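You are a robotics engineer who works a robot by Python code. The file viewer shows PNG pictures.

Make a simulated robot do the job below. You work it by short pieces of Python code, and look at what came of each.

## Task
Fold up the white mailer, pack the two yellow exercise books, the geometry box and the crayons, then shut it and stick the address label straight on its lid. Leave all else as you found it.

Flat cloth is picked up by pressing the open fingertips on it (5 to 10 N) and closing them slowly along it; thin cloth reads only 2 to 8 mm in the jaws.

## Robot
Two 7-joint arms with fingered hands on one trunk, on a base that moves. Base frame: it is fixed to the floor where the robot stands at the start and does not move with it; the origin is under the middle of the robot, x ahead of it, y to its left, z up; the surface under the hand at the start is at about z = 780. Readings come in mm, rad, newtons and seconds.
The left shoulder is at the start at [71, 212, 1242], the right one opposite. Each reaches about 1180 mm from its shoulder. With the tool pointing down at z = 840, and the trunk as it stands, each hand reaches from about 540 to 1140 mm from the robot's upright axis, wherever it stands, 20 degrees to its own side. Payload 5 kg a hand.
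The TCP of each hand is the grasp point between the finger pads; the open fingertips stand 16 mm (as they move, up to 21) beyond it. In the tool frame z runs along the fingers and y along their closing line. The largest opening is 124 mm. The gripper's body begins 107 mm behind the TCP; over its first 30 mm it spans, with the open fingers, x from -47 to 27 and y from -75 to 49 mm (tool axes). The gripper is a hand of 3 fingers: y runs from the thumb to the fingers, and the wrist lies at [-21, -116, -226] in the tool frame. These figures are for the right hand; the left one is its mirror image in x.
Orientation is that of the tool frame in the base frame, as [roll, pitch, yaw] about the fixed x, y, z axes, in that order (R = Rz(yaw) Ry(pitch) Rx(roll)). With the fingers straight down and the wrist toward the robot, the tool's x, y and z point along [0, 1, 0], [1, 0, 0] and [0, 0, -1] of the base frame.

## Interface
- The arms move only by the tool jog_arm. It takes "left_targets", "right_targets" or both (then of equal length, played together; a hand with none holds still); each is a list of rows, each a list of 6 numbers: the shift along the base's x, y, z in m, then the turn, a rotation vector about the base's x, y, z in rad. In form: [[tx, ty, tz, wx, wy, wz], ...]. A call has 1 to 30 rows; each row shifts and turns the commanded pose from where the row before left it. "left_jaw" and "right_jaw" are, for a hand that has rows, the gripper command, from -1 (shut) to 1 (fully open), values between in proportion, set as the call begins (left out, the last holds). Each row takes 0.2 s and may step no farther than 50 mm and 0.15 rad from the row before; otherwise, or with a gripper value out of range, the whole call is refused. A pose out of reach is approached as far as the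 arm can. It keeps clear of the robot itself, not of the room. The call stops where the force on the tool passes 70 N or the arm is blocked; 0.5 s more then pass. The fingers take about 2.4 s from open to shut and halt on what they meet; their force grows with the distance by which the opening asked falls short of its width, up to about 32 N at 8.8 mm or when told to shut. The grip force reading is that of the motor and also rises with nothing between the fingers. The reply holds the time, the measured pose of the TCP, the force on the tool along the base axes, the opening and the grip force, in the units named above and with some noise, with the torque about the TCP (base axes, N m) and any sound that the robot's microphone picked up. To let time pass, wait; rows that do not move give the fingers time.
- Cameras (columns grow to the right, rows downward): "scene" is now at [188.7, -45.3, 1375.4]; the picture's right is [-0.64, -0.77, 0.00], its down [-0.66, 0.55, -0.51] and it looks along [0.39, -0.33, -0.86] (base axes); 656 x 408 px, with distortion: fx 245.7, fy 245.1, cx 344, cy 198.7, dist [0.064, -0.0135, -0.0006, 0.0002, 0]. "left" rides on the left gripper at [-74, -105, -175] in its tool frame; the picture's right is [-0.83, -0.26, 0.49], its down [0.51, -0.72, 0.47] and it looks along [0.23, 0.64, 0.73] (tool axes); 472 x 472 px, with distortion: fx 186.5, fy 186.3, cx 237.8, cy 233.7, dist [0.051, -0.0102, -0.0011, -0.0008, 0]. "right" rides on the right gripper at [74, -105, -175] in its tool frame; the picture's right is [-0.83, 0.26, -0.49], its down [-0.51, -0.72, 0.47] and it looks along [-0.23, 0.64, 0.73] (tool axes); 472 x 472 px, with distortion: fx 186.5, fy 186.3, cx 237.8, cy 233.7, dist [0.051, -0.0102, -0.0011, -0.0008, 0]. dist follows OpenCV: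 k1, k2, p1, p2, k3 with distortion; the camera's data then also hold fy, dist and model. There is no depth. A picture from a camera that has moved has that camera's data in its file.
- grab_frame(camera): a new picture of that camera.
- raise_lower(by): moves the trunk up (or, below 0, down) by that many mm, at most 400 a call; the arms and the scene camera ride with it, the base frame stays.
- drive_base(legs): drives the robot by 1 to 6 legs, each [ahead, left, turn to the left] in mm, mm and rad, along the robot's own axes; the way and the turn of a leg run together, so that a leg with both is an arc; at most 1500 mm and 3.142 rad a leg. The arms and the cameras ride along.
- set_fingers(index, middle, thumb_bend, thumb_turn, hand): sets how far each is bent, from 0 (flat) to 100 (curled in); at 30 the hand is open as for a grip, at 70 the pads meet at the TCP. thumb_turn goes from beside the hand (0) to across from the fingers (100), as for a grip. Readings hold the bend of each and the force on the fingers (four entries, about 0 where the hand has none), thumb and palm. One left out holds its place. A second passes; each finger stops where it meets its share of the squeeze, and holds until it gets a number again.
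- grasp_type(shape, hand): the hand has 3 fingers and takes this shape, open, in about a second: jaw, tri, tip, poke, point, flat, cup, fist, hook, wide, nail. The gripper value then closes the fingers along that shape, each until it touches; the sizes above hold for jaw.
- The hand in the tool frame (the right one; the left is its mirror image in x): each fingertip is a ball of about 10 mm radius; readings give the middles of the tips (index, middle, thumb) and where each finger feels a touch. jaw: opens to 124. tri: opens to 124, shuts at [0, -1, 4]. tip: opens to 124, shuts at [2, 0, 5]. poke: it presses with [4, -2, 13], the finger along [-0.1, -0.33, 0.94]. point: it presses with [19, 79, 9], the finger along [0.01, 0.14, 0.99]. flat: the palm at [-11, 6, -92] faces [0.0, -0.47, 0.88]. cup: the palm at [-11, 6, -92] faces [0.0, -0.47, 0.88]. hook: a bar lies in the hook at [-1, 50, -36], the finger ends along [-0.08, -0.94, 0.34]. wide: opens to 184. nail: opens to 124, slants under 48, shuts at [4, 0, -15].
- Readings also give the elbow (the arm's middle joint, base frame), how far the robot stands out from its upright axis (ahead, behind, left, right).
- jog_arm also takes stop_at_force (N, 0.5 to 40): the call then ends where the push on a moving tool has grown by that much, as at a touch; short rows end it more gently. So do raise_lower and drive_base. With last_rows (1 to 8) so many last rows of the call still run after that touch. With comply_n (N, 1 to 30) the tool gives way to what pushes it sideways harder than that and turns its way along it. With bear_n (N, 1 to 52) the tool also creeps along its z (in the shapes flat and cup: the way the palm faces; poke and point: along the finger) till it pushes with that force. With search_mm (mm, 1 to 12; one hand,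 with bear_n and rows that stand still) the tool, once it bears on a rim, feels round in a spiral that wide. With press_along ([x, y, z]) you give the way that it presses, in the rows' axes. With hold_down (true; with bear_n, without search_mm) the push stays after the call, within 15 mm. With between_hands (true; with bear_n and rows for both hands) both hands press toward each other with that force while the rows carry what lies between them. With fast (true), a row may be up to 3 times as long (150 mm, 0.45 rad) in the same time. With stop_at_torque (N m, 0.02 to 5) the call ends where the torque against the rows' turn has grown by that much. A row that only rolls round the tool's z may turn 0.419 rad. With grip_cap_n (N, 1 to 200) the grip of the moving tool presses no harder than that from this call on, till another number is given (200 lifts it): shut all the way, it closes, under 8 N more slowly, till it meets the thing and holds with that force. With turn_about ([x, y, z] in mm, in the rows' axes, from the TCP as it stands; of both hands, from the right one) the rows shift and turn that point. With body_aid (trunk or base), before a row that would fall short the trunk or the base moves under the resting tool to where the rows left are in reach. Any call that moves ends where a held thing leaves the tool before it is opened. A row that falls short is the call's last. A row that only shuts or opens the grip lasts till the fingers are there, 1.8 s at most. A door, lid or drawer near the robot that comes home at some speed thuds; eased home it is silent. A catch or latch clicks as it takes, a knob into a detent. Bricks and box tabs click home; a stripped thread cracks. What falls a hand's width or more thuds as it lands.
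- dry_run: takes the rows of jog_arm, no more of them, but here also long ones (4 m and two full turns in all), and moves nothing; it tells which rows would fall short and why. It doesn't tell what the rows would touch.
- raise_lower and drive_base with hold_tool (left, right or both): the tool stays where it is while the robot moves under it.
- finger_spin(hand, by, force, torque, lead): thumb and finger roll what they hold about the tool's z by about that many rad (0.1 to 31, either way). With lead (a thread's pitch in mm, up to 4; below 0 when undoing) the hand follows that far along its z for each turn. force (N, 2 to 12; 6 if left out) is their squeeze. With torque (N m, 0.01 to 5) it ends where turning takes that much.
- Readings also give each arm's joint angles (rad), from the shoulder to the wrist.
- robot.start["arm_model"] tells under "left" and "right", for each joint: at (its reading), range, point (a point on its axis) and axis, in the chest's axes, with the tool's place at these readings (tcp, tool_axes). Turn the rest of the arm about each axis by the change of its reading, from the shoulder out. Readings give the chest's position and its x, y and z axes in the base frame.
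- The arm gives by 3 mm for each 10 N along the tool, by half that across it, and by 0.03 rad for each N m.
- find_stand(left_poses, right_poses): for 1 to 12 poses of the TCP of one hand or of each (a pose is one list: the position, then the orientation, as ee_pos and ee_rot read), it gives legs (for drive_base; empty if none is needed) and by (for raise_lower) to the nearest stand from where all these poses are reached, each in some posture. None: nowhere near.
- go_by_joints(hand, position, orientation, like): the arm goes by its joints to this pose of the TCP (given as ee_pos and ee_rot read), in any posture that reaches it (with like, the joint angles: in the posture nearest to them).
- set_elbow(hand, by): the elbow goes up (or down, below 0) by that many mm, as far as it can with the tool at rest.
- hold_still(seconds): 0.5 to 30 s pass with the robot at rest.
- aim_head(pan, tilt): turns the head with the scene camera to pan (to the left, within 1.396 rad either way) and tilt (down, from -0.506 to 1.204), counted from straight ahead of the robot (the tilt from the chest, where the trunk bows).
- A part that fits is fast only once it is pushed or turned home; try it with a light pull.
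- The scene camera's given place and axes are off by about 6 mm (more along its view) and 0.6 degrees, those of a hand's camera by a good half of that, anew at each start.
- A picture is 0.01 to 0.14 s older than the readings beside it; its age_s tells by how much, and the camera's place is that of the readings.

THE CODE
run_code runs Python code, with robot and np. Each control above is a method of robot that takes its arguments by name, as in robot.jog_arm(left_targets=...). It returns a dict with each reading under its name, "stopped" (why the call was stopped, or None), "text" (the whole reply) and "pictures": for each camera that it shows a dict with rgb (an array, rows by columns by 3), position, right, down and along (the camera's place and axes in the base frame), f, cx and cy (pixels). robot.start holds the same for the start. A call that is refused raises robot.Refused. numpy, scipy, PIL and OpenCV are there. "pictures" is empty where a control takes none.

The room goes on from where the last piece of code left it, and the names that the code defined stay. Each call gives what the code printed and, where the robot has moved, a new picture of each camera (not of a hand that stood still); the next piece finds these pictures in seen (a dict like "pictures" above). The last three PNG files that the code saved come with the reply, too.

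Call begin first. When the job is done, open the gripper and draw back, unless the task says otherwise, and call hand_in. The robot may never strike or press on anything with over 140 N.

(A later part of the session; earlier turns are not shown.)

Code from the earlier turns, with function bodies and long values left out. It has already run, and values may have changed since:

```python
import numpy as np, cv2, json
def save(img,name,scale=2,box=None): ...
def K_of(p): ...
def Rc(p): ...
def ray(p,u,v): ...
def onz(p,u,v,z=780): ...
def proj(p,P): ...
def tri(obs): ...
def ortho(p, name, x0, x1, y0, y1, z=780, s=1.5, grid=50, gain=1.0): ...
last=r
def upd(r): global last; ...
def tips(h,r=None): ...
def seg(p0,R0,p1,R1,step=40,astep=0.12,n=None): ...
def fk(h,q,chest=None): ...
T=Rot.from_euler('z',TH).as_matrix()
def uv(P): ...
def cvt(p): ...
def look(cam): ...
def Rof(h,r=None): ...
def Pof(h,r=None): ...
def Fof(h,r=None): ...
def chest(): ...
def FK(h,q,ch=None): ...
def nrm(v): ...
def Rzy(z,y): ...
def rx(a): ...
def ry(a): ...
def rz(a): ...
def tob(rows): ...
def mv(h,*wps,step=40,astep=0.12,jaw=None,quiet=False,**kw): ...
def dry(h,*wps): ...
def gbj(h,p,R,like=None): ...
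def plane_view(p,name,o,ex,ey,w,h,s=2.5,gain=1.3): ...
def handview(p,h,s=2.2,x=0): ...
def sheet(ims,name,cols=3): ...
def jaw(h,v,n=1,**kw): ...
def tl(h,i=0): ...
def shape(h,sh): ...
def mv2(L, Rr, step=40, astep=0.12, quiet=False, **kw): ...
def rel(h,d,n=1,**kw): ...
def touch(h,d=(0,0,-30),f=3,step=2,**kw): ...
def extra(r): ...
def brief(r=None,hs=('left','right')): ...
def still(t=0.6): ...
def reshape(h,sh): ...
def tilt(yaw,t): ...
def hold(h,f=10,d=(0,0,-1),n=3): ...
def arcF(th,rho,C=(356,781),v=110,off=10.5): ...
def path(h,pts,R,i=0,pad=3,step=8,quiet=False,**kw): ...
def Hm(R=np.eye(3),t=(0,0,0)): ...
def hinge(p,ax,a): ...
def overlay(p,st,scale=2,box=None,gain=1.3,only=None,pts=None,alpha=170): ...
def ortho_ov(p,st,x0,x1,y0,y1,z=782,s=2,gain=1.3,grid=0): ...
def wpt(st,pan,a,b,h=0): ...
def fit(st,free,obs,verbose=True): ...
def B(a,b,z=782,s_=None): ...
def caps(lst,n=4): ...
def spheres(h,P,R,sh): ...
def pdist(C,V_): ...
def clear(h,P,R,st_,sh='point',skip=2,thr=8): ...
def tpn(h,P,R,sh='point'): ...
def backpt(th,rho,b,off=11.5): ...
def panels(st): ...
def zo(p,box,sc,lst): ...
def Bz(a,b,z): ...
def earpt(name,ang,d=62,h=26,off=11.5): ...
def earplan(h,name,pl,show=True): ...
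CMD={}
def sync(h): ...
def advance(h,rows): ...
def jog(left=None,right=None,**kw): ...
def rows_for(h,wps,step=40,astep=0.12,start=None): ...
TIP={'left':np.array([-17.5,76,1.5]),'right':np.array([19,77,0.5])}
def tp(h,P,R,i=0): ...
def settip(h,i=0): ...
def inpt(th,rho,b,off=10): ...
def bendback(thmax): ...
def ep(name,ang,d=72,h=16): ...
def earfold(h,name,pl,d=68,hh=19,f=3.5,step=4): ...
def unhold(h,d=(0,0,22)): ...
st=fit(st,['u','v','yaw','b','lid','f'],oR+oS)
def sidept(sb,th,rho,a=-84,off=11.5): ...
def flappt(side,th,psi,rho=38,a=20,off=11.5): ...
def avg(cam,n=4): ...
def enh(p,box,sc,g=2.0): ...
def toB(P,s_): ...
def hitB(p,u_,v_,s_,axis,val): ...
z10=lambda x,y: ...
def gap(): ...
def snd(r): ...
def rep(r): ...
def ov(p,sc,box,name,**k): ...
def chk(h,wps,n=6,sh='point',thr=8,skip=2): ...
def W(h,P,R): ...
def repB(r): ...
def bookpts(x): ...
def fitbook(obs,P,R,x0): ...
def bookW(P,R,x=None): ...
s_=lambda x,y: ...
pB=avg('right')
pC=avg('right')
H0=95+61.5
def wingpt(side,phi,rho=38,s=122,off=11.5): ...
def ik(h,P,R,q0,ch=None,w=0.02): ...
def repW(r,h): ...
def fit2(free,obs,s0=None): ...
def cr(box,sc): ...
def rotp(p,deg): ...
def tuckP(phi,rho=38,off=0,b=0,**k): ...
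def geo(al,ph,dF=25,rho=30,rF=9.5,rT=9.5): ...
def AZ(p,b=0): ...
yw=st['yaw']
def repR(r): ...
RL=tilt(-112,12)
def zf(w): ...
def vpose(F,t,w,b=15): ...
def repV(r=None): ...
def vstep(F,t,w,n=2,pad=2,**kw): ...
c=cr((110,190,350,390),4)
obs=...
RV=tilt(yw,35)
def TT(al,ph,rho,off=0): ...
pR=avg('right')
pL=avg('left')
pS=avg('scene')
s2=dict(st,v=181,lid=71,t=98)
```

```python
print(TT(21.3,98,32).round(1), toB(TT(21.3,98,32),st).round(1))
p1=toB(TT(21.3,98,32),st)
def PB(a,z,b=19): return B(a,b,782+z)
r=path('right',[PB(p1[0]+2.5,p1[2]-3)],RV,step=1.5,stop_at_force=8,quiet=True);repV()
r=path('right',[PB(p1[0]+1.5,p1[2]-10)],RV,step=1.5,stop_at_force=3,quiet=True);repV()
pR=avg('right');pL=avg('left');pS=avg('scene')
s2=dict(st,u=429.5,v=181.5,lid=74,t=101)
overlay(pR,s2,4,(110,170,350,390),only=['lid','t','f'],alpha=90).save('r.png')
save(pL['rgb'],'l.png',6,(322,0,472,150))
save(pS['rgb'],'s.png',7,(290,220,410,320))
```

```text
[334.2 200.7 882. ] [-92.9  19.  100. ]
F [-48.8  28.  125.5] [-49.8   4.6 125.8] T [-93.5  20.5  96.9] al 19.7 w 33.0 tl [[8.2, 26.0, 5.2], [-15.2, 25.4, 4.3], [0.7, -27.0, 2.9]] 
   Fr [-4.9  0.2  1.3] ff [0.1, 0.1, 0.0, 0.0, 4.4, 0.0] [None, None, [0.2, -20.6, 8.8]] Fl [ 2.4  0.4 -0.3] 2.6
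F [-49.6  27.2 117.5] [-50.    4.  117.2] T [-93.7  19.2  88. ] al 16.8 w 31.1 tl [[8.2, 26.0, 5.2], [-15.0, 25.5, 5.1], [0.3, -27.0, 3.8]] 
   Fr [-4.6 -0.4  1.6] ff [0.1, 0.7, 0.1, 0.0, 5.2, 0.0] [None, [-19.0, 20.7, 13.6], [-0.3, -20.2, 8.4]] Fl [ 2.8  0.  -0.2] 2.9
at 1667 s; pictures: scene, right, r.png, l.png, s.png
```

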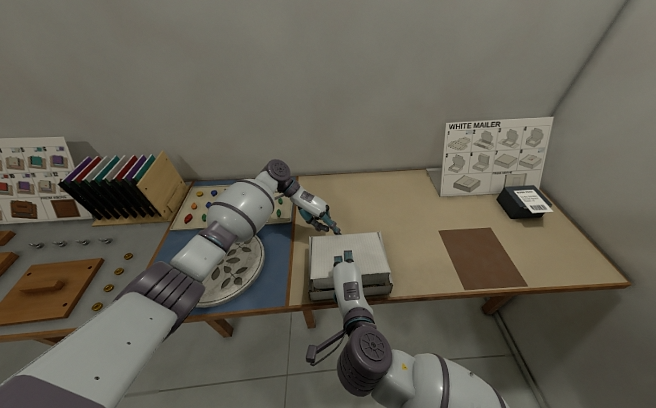

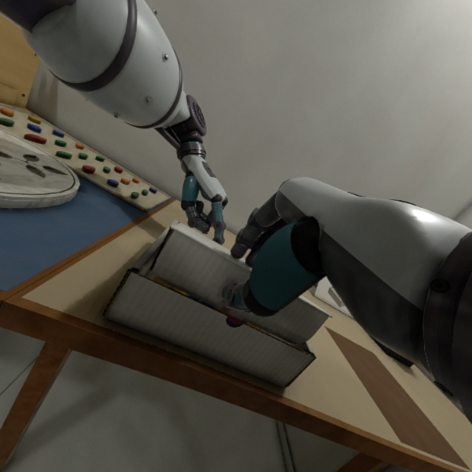

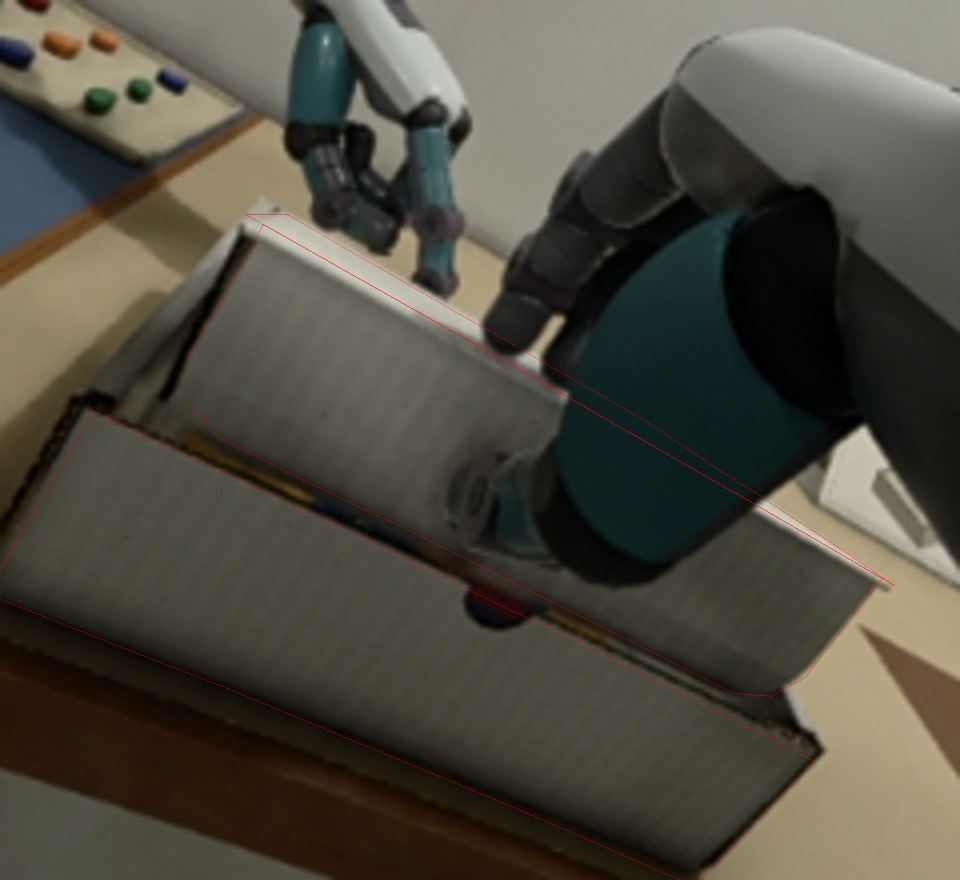

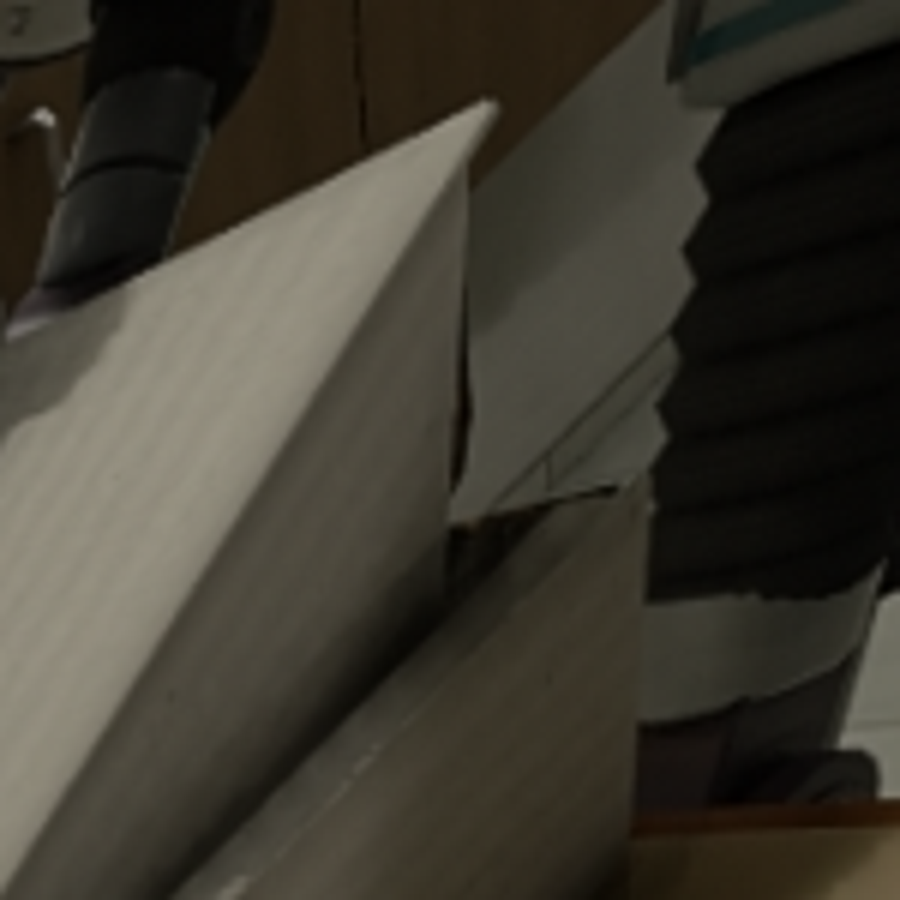

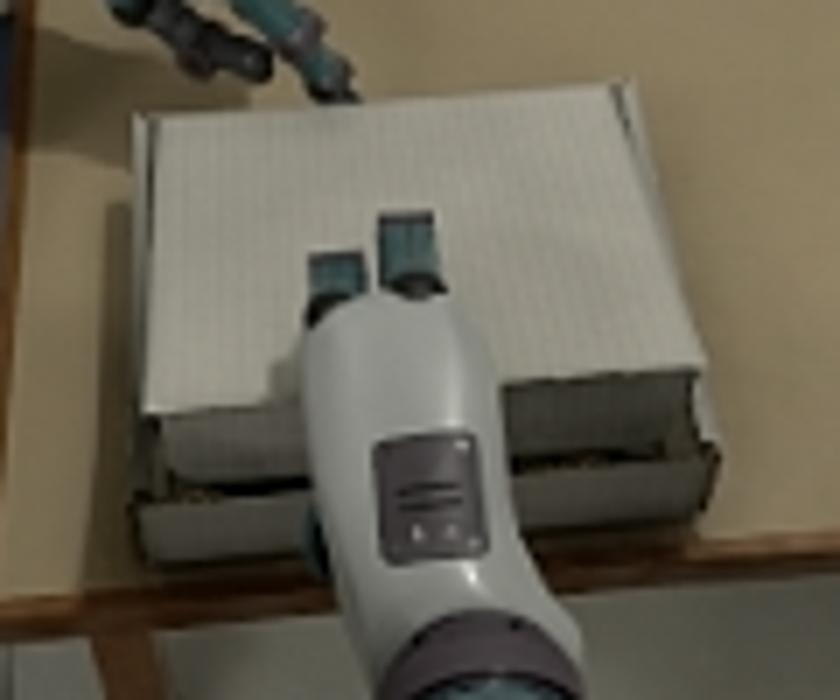

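```python
r=path('right',[PB(p1[0]-0.5,p1[2]-20)],RV,step=1.5,stop_at_force=3,quiet=True);repV()
pR=avg('right');pL=avg('left');pS=avg('scene')
save(pR['rgb'],'r.png',4,(110,170,350,390))
save(pS['rgb'],'s.png',7,(290,220,410,320))
```

```text
F [-52.8  26.7 108.3] [-51.    2.4 108.3] T [-95.   18.4  79.3] al 13.4 w 34.8 tl [[8.4, 24.2, 4.1], [-15.9, 25.6, 5.1], [0.3, -27.0, 3.3]] 
   Fr [-3.1  0.3  1.1] ff [0.4, 2.8, 0.0, 0.1, 4.4, 0.0] [[8.2, 17.3, 10.5], [-22.9, 21.3, 16.3], [-0.3, -21.0, 7.8]] Fl [ 2.8  0.6 -1. ] 2.6
at 1670 s; pictures: scene, right, left, r.png, s.png
```

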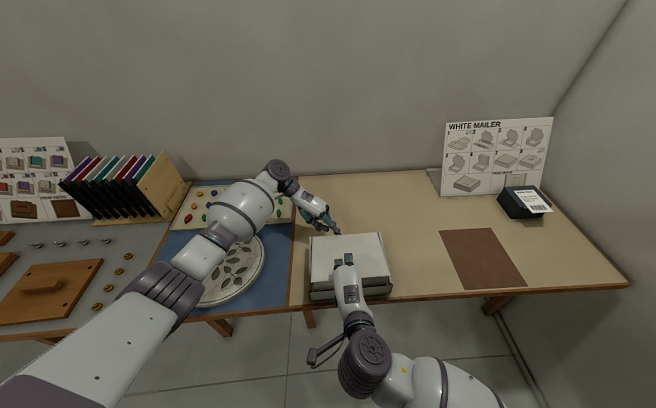

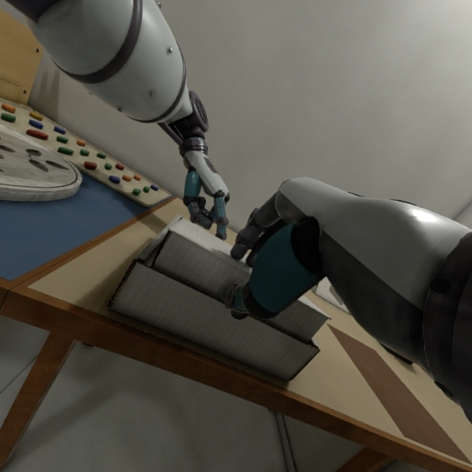

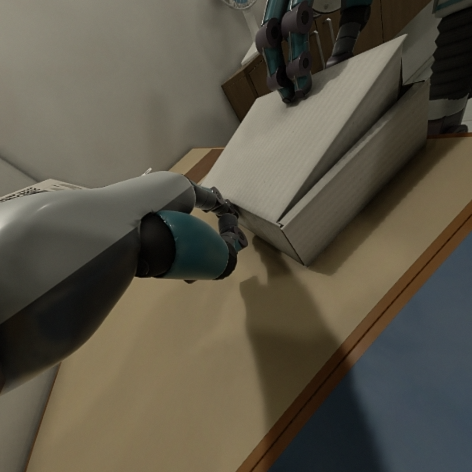

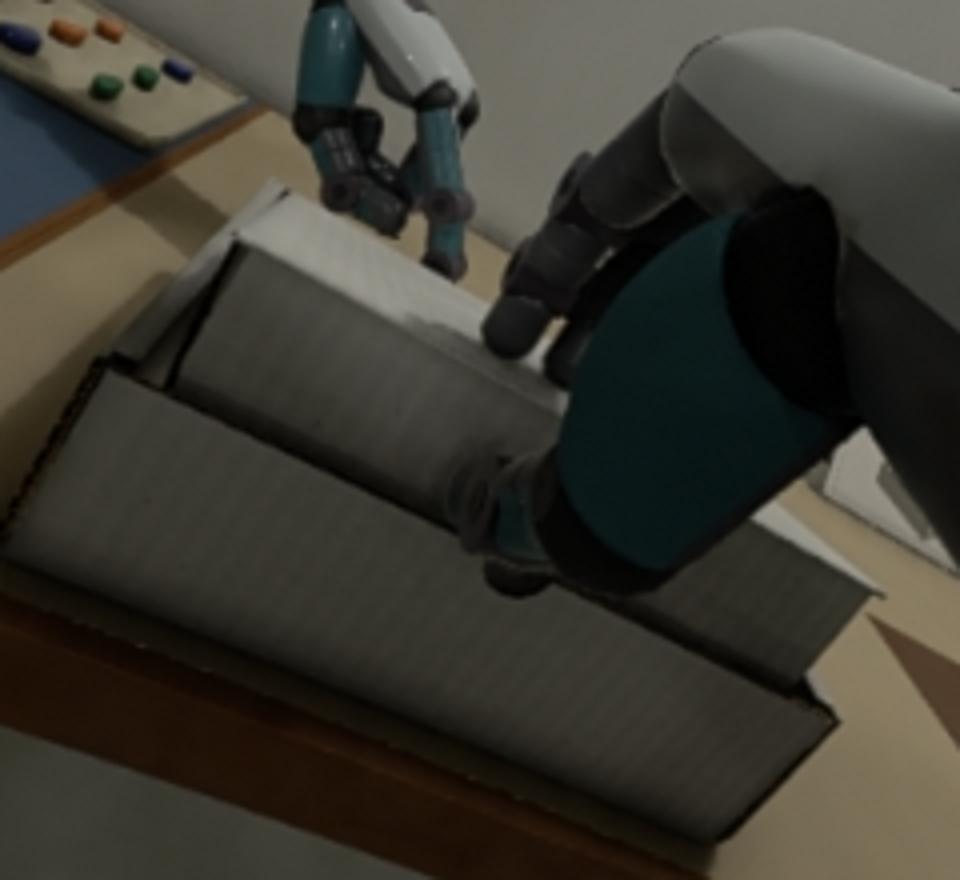

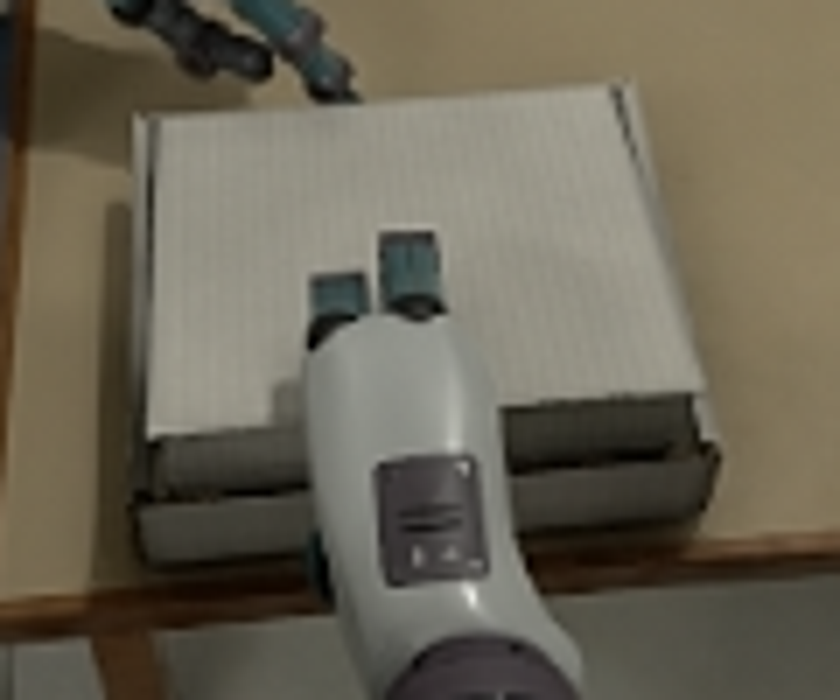

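```python
TIP['right']=np.array([-3.5,25.7,4.8]);sync('right')
def FF(al,dF=22,b=14.5): return AZ(geo(al,90,dF,rF=11)[1],b)
r=path('right',[PB(-58,108.8,14.5)],RV,step=1.5,stop_at_force=6,quiet=True);repV()
r=path('right',[FF(12.5)],tilt(yw,18),step=1.5,stop_at_force=6,quiet=True);repV()
r=path('right',[FF(8),FF(4)],tilt(yw,18),step=2,stop_at_force=6,quiet=True);repV()
pR=avg('right');pL=avg('left');pS=avg('scene')
save(pR['rgb'],'r.png',4,(110,170,350,390))
save(pS['rgb'],'s.png',7,(290,220,410,320))
```

```text
F [-59.2  27.8 108.8] [-59.5   3.6 109.3] T [-100.9   19.4   82.9] al 13.1 w 28.5 tl [[8.1, 24.1, 5.3], [-16.1, 24.0, 4.7], [-0.1, -24.9, 2.5]] 
   Fr [0.7 0.2 1.8] ff [0.1, 0.8, 0.1, 0.1, 0.0, 0.0] [None, [-21.8, 20.3, 17.0], None] Fl [ 1.6 -0.4  0.4] 1.9
STOPPED: stopped in row 1 (right hand): the held thing left the tool; the commanded pose is now the measured one
R P [345.1 201.6 880.9] z [ 0.57  0.01 -0.82] y [0.82 0.02 0.57] F [-0.1  0.4 -0.4] w 29.1 ff [0.1, 0.1, 0.1, 0.0] elb [ -86. -216.  947.] q [ 0.1  0.5 -1.   2.3 -0.9 -1.2  1.2] 
    tips [[368.8, 210.0, 891.1], [369.1, 186.4, 891.9], [325.3, 201.1, 862.5]] 
F [-58.   27.6 108.9] [-58.2   4.  109.7] T [-101.7   19.5   80.3] al 13.2 w 29.1 tl [[8.0, 25.4, 5.4], [-15.6, 25.7, 4.6], [-0.1, -26.8, 3.7]] 
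   Fr [-0.   0.2 -0. ] ff [0.0, 0.0, 0.1, 0.0, 0.0, 0.1] None Fl [ 1.1 -0.1 -0.2] 0.4
F [-65.4  25.   83.8] [-64.6   2.   84.5] T [-115.5   16.7   69.1] al 4.1 w 30.1 tl [[8.0, 25.4, 5.4], [-15.0, 26.3, 4.9], [-0.1, -26.8, 3.7]] 
   Fr [ 0.3 -0.1  0.9] ff [0.1, 0.6, 0.0, 0.0, 0.1, 0.0] [None, [-12.7, 23.1, 16.0], None] Fl [ 0.4 -0.1  0.3] 0.2
at 1677 s; pictures: scene, right, r.png, s.png
```

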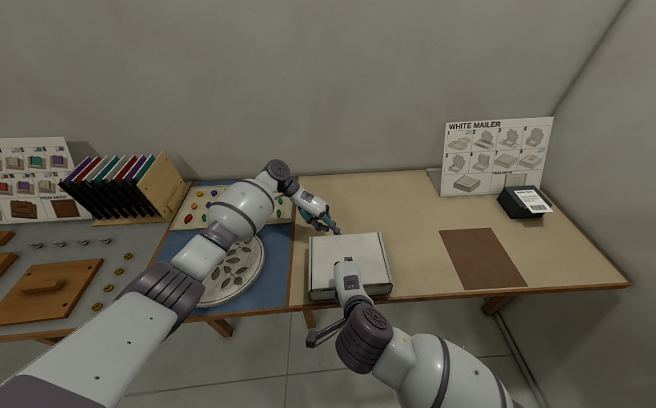

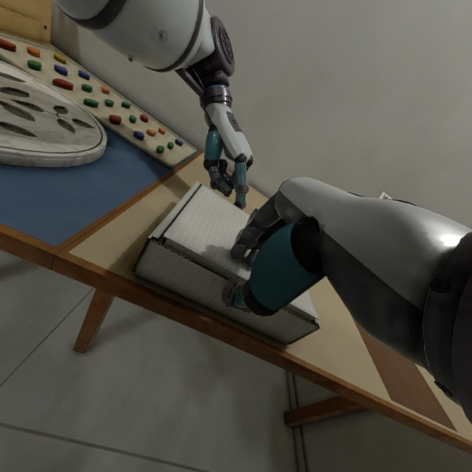

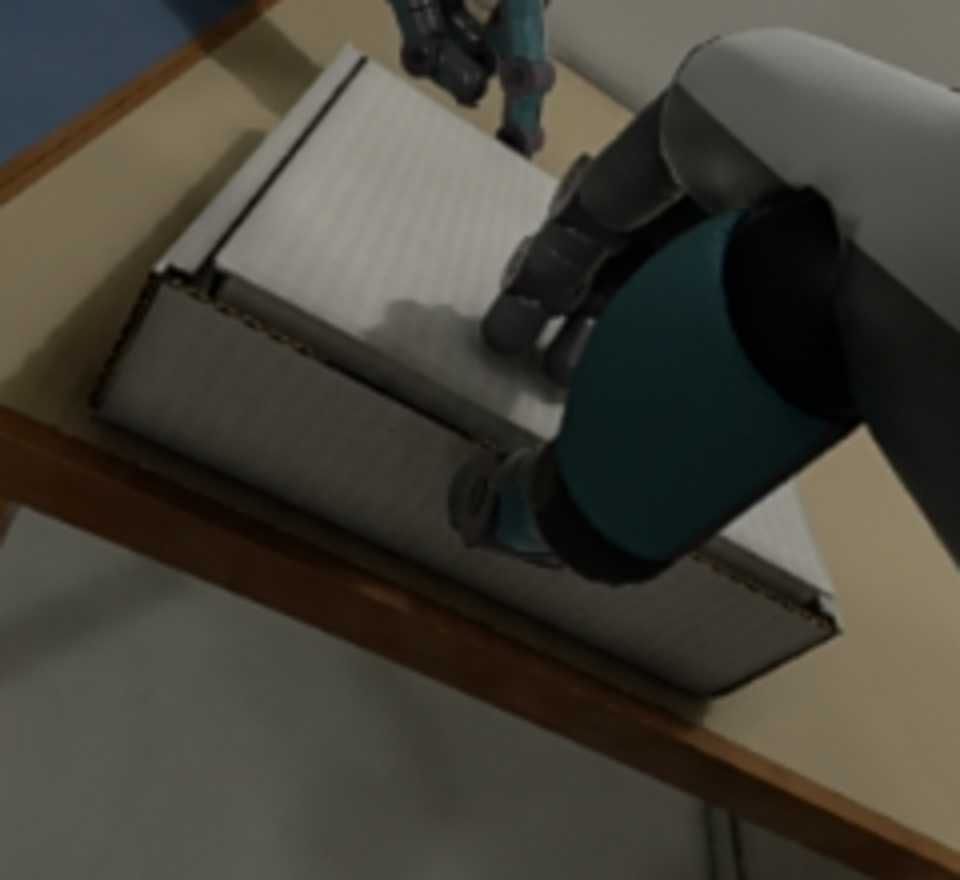

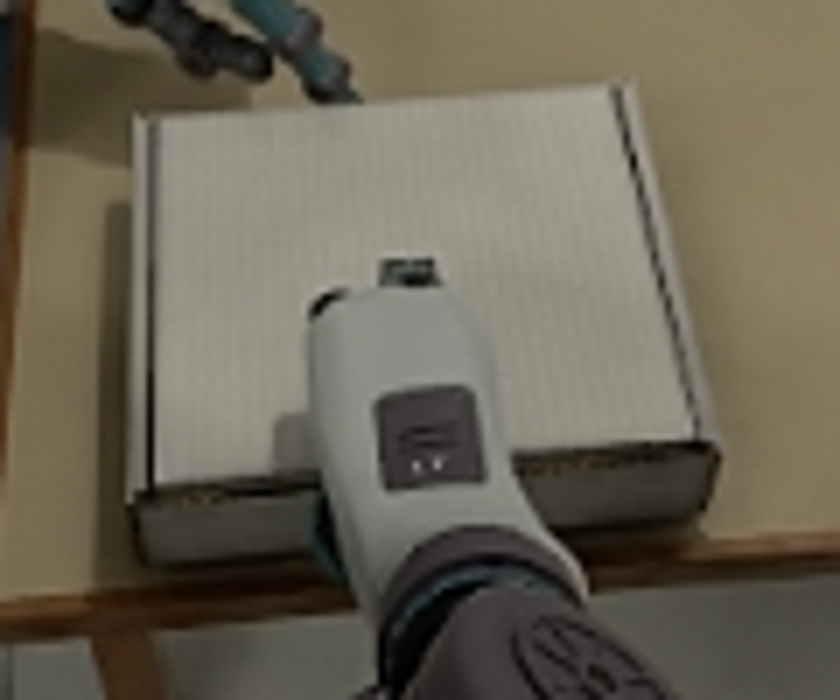

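```python
r=path('right',[FF(0.5)],tilt(yw,18),step=1.5,stop_at_force=3,quiet=True);print(snd(r));repV()
r=path('right',[FF(-1.0)],tilt(yw,18),step=1,stop_at_force=3,quiet=True);print(snd(r));repV()
pR=avg('right');save(pR['rgb'],'r.png',4,(110,160,350,380))
```

```text
[]
F [-64.1  26.6  72. ] [-65.2   2.   72.2] T [-114.8   17.8   57.1] al -0.1 w 28.7 tl [[8.5, 26.0, 5.3], [-16.1, 24.9, 4.8], [-0.1, -26.8, 3.7]] 
   Fr [-0.   0.6  1.2] ff [0.1, 1.0, 0.0, 0.0, 0.1, 0.0] [None, [-10.4, 21.9, 16.4], None] Fl [ 0.1 -0.2 -0.1] 0.3
STOPPED: stopped in row 5 (right hand): the force on the tool changed by as much as was asked; the commanded pose now l
R P [335.4 199.2 850. ] z [ 0.31  0.01 -0.95] y [0.95 0.02 0.31] F [ 0.3 -0.2  0.7] w 29.1 ff [0.0, 0.9, 0.0, 0.1] elb [ -60. -202.  939.] q [ 0.2  0.5 -0.9  2.3 -0.5 -1.3  1. ] 
    tips [[361.6, 208.3, 853.0], [361.1, 183.8, 852.6], [311.1, 198.5, 838.1]] touch [None, [363.1, 189.3, 842.2], None]
[]
F [-65.2  25.9  71. ] [-65.4   2.6  71.9] T [-115.8   17.2   56.1] al -0.4 w 29.1 tl [[8.5, 26.0, 5.3], [-14.8, 26.0, 4.4], [-0.1, -26.8, 3.7]] 
   Fr [-0.2 -0.5  1.1] ff [0.0, 0.7, 0.1, 0.0, 0.0, 0.1] [None, [-12.2, 23.0, 16.4], None] Fl [ 0.3  0.2 -0.2] 0.1
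at 1682 s; pictures: scene, right, left, r.png
```

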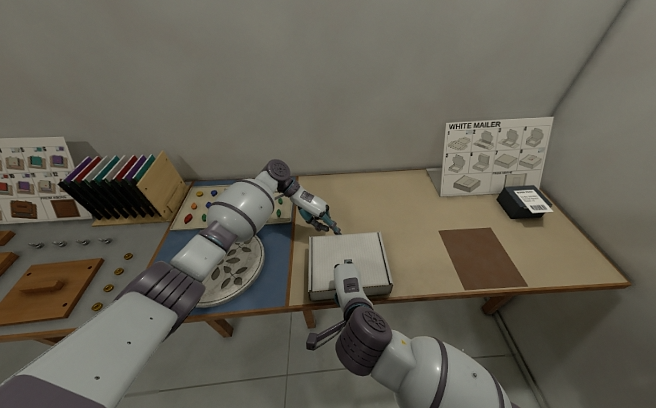

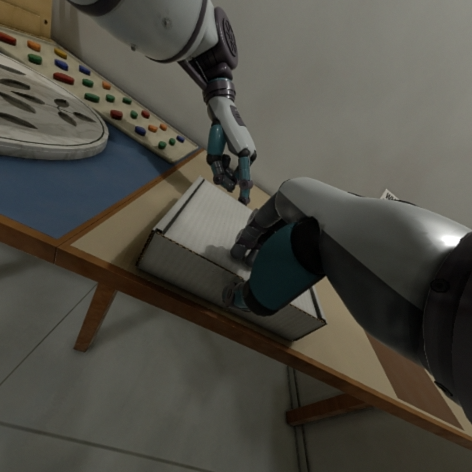

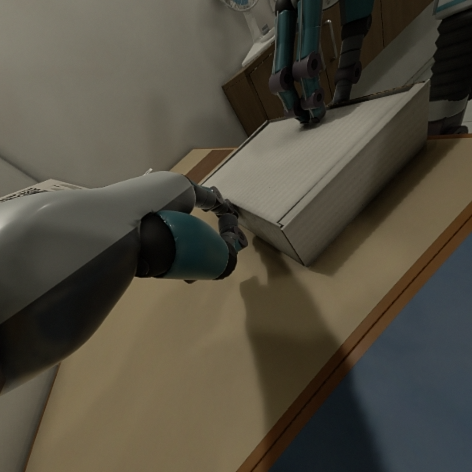

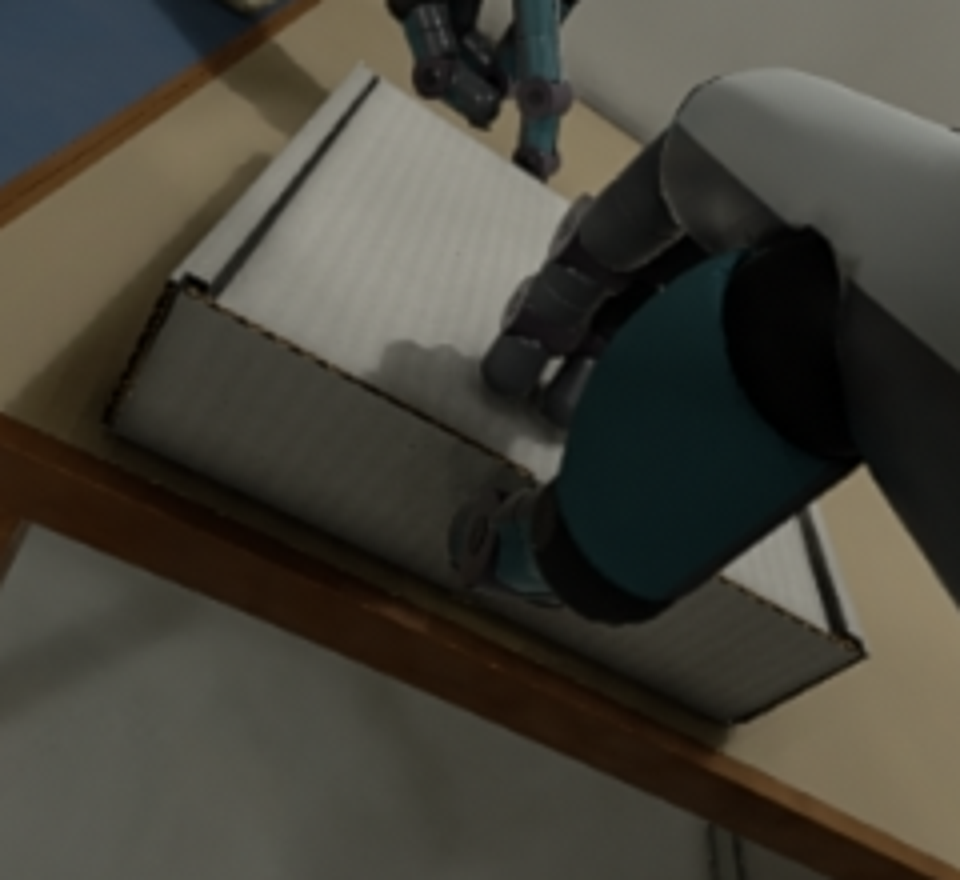

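```python
sync('right');P0,R0=CMD['right']
r=mv('right',(P0+[0,0,10],R0),step=2,stop_at_force=5,quiet=True)
r=mv('right',(P0+[-10,0,70],R0),step=10,stop_at_force=5,quiet=True)
r=still(4);print(snd(r))
pR=avg('right');pL=avg('left');pS=avg('scene')
save(pR['rgb'],'r.png',4,(90,200,330,420))
save(pL['rgb'],'l.png',3,(172,0,472,300))
save(pS['rgb'],'s.png',7,(290,220,410,320))
```

```text
[]
at 1690 s; pictures: scene, right, left, r.png, l.png, s.png
```

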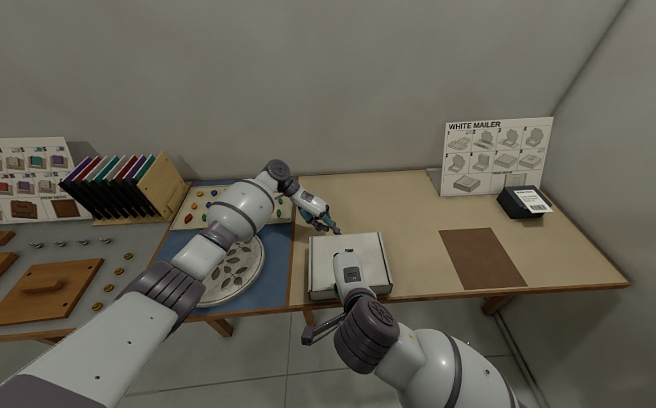

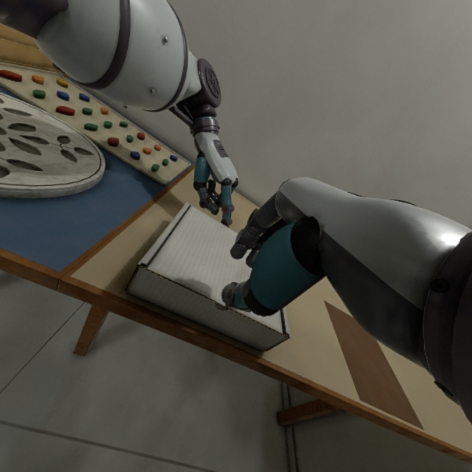

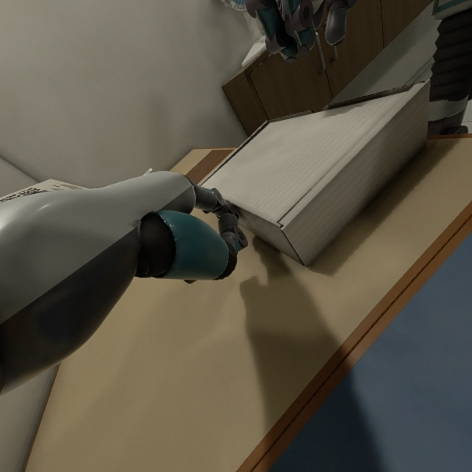

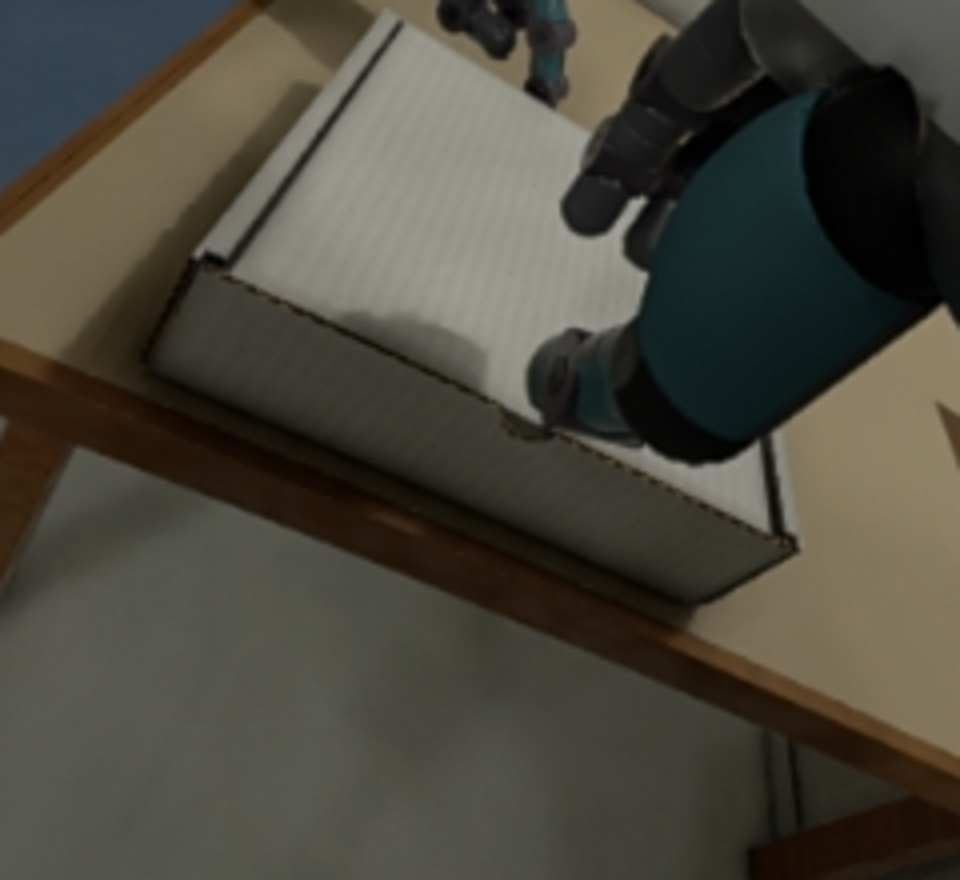

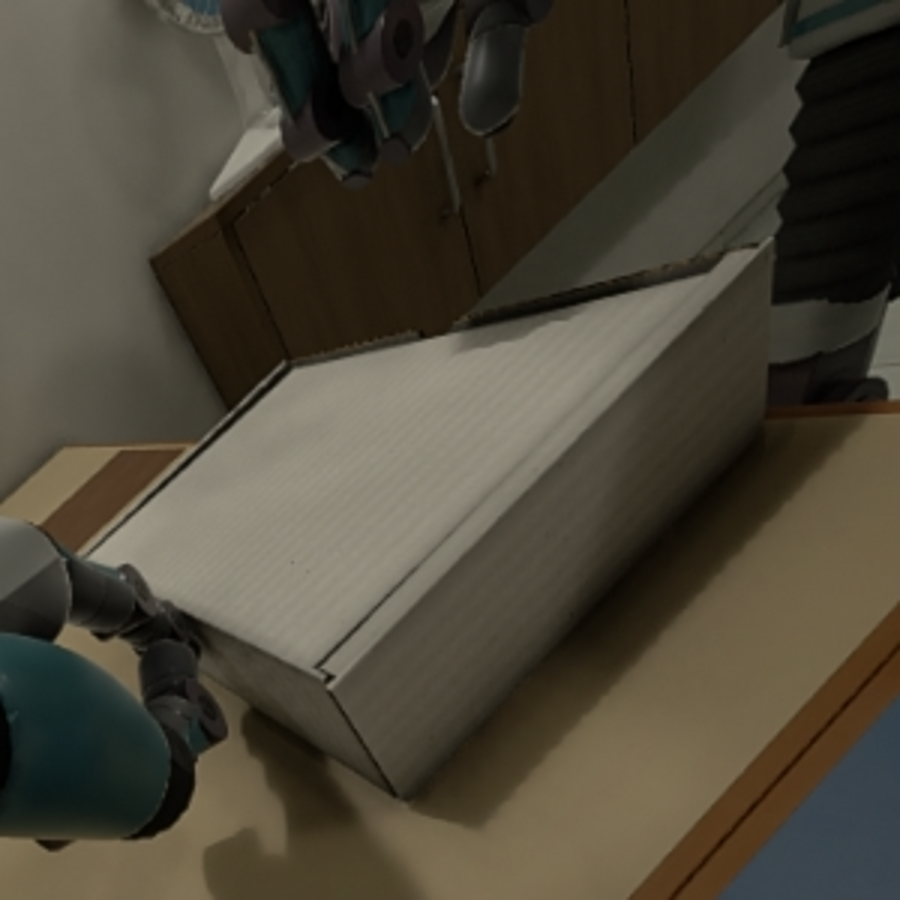

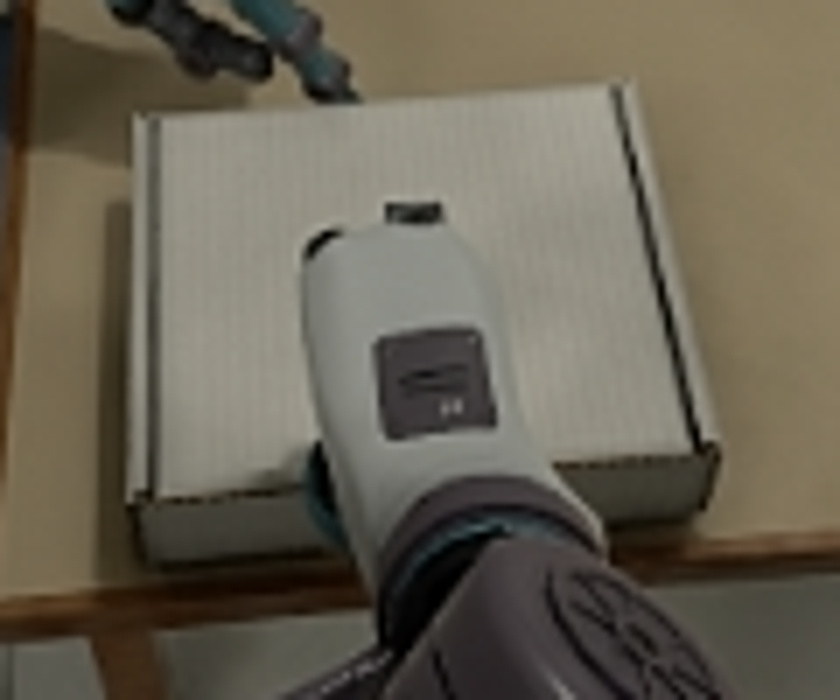

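```python
sync('left')
r=path('left',[B(130,22,832),B(135,22,930)],RL,step=10,stop_at_force=4,quiet=True)
r=mv('left',W('left',B(110,200,975),tilt(-90,28)),step=25,astep=0.08,stop_at_force=5)
st.update(lid=92,t=87,u=429.5,v=182)
for n,p in(('B',pB),('C',pC)):
    print(n,p['position'],T.T@np.array(p['position']),np.round(proj(p,np.array([[583,-491,851.],[581,-555,861]]))))
save(pB['rgb'],'b.png',2);save(pC['rgb'],'c.png',2)
```

```text
L P [552.7 453.  939.1] z [ 0.   -0.47 -0.88] y [-0.   -0.88  0.47] F [ 0.1 -0.8  0.5] w 0.4 ff [0.0, 0.0, 0.0, 0.0] elb [ 132.  699. 1044.] q [ 0.7  0.6 -0.3  1.4  1.8 -1.5 -1.4] 
    tips [[533.3, 385.2, 975.3], [567.0, 492.7, 996.6], [529.8, 435.6, 984.9]] 
B [ 564.352 -320.14  1073.2  ] [ 644.577  -74.18  1073.2  ] [[173. 210.]
 [193. 180.]]
C [ 567.499 -336.512  971.5  ] [653.871 -88.021 971.5  ] [[191. 164.]
 [214. 127.]]
at 1704 s; pictures: scene, left, b.png, c.png
```

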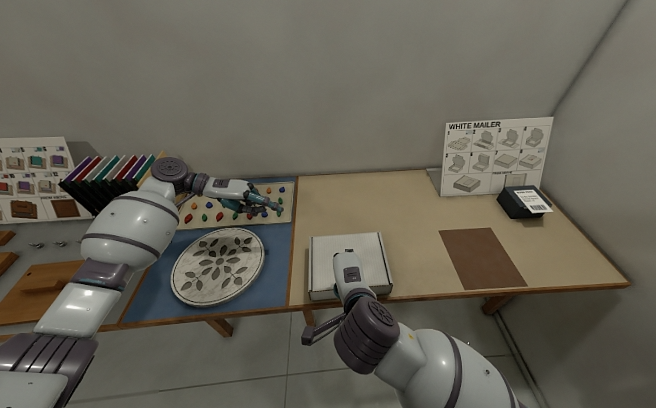

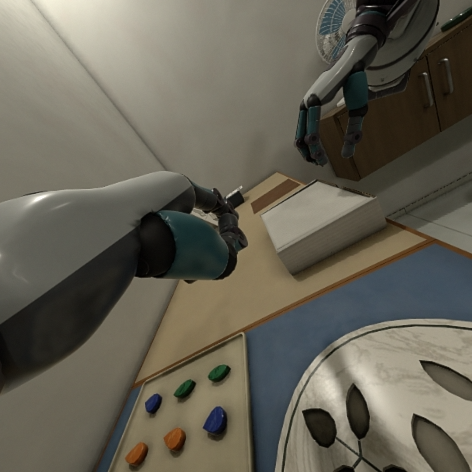

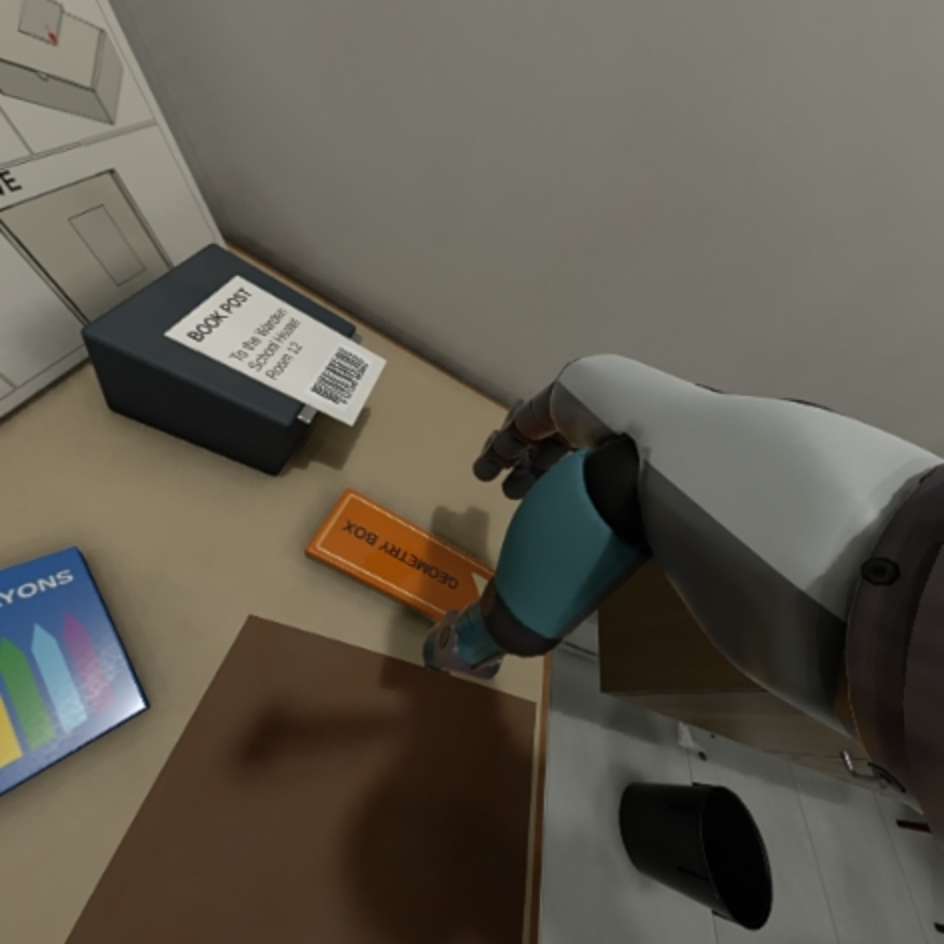

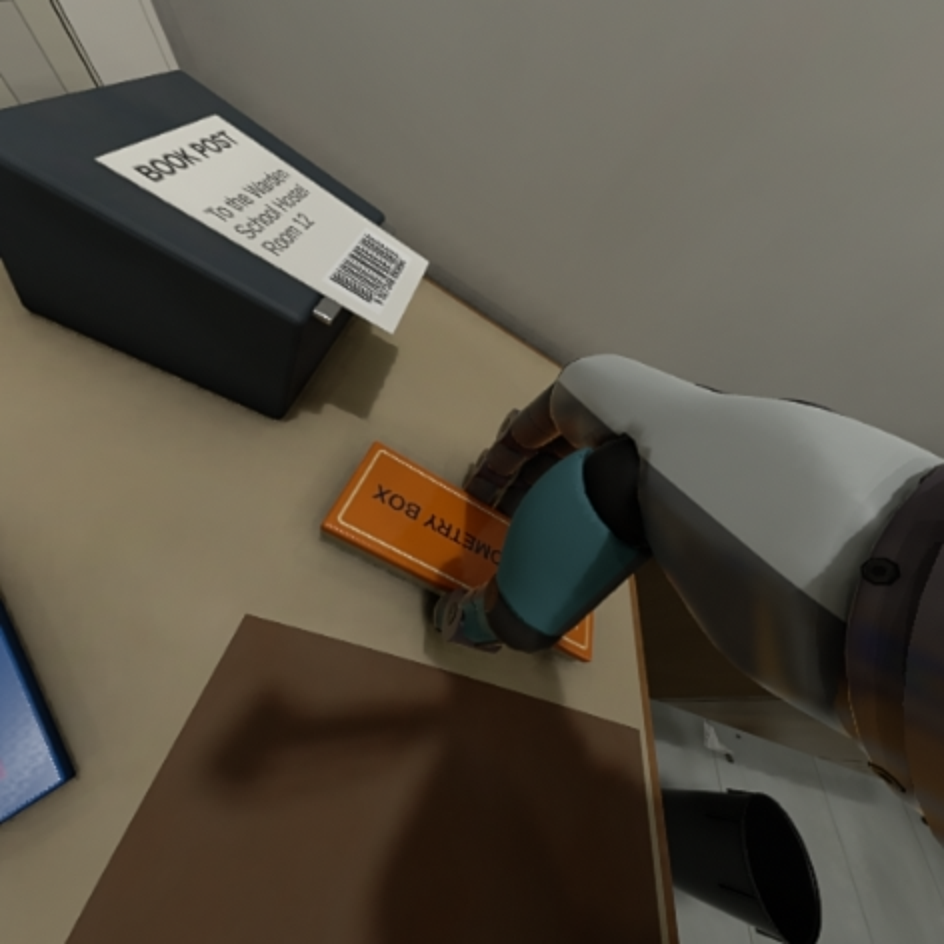

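```python
h2=lambda x,y:(x/2-0.5+0.25,y/2-0.5+0.25)
cB={'fl':(165,334),'fr':(238,276),'nr':(386,360),'nl':(352,426),'dbl':(279,474),'dtl':(298,418),'bar':(306,418),'dtr':(355,329),'dfr':(215,243),'dbb':(111,410)}
cC={'fl':(95,158),'fr':(218,115),'nr':(429,262),'nl':(393,334),'dbl':(284,418),'dtl':(297,322),'bar':(324,320),'dtr':(385,216),'dfr':(180,70),'dbb':(26,310)}
LP={}
for k in cB:
    o=tri([(pB,*h2(*cB[k])),(pC,*h2(*cC[k]))]);LP[k]=o;print(k,o)
```

```text
fl (array([ 692.451, -484.748,  852.978]), [0.2, 0.2])
fr (array([ 693.784, -559.653,  853.9  ]), [0.6, 0.6])
nr (array([ 581.141, -564.415,  852.892]), [0.8, 0.8])
nl (array([ 577.73 , -486.573,  854.598]), [0.5, 0.5])
dbl (array([ 610.334, -470.83 ,  776.515]), [0.6, 0.6])
dtl (array([ 615.497, -486.988,  831.722]), [2.6, 2.6])
bar (array([ 606.424, -482.882,  843.717]), [0.3, 0.3])
dtr (array([ 613.501, -576.077,  854.112]), [0.5, 0.5])
dfr (array([ 721.734, -580.071,  851.057]), [0.1, 0.1])
dbb (array([ 719.62 , -464.151,  775.189]), [0.0, 0.0])
at 1704 s; pictures: none, as the robot has not moved
```

```python
def TU(yaw,pitch=0,roll=0):
    # thumb on top: tool z forward (pitched down by pitch), tool y down
    R0=np.array([[0,0,1],[-1,0,0],[0,-1,0]],float)
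    return rz(yaw)@ry(pitch)@rx(roll)@R0
print(TU(0,10).round(2),np.linalg.det(TU(0)))
rng=np.random.default_rng(0)
def sols(h,P,R,n=25):
    rg=np.array(robot.start['arm_model'][h]['range']);out=[]
    for i in range(n):
        q0=rg[:,0]+rng.random(7)*(rg[:,1]-rg[:,0])
        q0[:4]=[0.6,0.8,-0.3,1.7]+rng.normal(0,0.3,4)
        q,e,ea,el=ik(h,np.array(P,float),R,q0,w=0.003)
        if e<2 and ea<1: out.append((q,el))
    out.sort(key=lambda x:x[0][6])
    return out
print(last['right_joint angles'],chest())
for nm,P,R in[('pick',(590,-524,853),TU(0,0)),('pick base-250',(590,-274,853),TU(0,0)),('place',(385,167,868),TU(1,14))]:
    print(nm)
    for q,el in sols('right',P,R,14): print('  ',q.round(2),el.round(0))
```

```text
[[ 0.   -0.17  0.98]
 [-1.    0.    0.  ]
 [ 0.   -0.98 -0.17]] 1.0
[0.194, 0.485, -0.899, 2.409, -0.45, -1.477, 0.934] (array([-108.557,  218.123, 1375.7  ]), array([[ 0.989, -0.001,  0.148],
       [ 0.001,  1.   ,  0.   ],
       [-0.148, -0.   ,  0.989]]))
pick
   [ 0.81  1.28 -1.33  1.23  0.42  0.06 -2.05] [  23. -442. 1245.]
   [ 1.31  0.18  2.01  1.23  2.84  1.3  -1.95] [ 332. -111. 1173.]
   [ 0.68  1.27 -1.14  1.23 -0.35  0.06 -1.34] [  13. -441. 1231.]
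   [ 0.51  1.24 -0.89  1.23 -1.06  0.11 -0.72] [  -1. -436. 1210.]
   [ 0.21  0.7   0.25  1.23 -1.98  0.71 -0.65] [ -31. -309. 1016.]
   [ 0.18  0.86  0.04  1.23 -1.83  0.55 -0.55] [ -43. -357. 1063.]
   [ 0.18  0.9  -0.03  1.23 -1.79  0.5  -0.53] [ -44. -369. 1078.]
   [ 0.69  1.27 -1.15  1.23  2.84 -0.06  1.75] [  14. -441. 1232.]
   [ 0.69  1.27 -1.15  1.23  2.84 -0.06  1.75] [  14. -441. 1232.]
   [ 0.69  1.27 -1.15  1.23  2.84 -0.06  1.75] [  14. -441. 1232.]
   [ 0.68  1.27 -1.14  1.23  2.8  -0.06  1.79] [  13. -441. 1231.]
   [ 0.19  0.78  0.15  1.23  1.23 -0.63  2.54] [ -39. -334. 1038.]
   [ 0.18  0.93 -0.07  1.23  1.39 -0.47  2.63] [ -43. -377. 1087.]
   [ 0.21  1.03 -0.24  1.23  1.49 -0.36  2.66] [ -38. -399. 1122.]
pick base-250
   [ 0.12  0.84 -0.25  1.71  0.4  -0.58 -2.63] [ -62. -345. 1047.]
   [ 0.42  1.13 -0.82  1.71  0.1  -0.49 -1.96] [  -2. -414. 1158.]
   [ 0.68  1.19 -1.18  1.71 -0.05 -0.48 -1.67] [  30. -426. 1202.]
   [ 0.87  1.21 -1.42  1.71 -0.13 -0.49 -1.51] [  49. -429. 1226.]
   [ 0.09  0.51  0.09  1.71 -2.61  0.75 -0.02] [ -78. -228.  955.]
   [ 0.14  0.88 -0.31  1.71 -2.77  0.56  0.59] [ -56. -357. 1061.]
   [ 0.2   0.97 -0.44  1.71 -2.84  0.53  0.77] [ -42. -379. 1091.]
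   [ 0.2   0.97 -0.44  1.71 -2.84  0.53  0.77] [ -42. -379. 1091.]
   [ 1.33  1.19 -2.01  1.71  2.84  0.53  1.99] [ 100. -425. 1279.]
   [ 0.23  0.06  0.51  1.71  0.49 -1.01  2.54] [-17. -38. 900.]
   [ 0.12  0.35  0.23  1.71  0.54 -0.84  2.92] [ -68. -166.  926.]
   [ 0.1   0.4   0.19  1.71  0.54 -0.81  2.98] [ -72. -187.  934.]
   [ 0.1   0.4   0.19  1.71  0.54 -0.81  2.98] [ -72. -187.  934.]
place
   [ 0.07  0.32 -0.72  2.22 -0.28 -1.44 -2.39] [ -99. -124.  911.]
   [ 0.14  0.4  -0.8   2.22 -0.24 -1.47 -2.28] [ -66. -155.  922.]
   [ 0.17  0.42 -0.83  2.22 -0.23 -1.48 -2.25] [ -55. -165.  926.]
   [ 0.8   0.65 -1.53  2.22  0.   -1.55 -1.62] [ 158. -256. 1056.]
   [-0.26 -0.3  -0.27  2.22  2.74  1.17  0.01] [-239.  159.  943.]
   [-0.25 -0.25 -0.3   2.22  2.74  1.2   0.07] [-235.  137.  935.]
   [-0.15 -0.   -0.45  2.22  2.77  1.31  0.35] [-198.   23.  906.]
   [-0.04  0.19 -0.59  2.22  2.82  1.39  0.58] [-146.  -66.  902.]
   [ 1.62  0.33 -2.42  2.22 -2.84  1.42  2.36] [ 368. -124. 1301.]
   [ 1.62  0.33 -2.42  2.22 -2.84  1.42  2.36] [ 368. -124. 1301.]
   [ 1.62  0.33 -2.42  2.22 -2.84  1.42  2.36] [ 368. -124. 1301.]
   [ 1.62  0.33 -2.42  2.22 -2.84  1.42  2.36] [ 368. -124. 1301.]
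at 1704 s; pictures: none, as the robot has not moved
```

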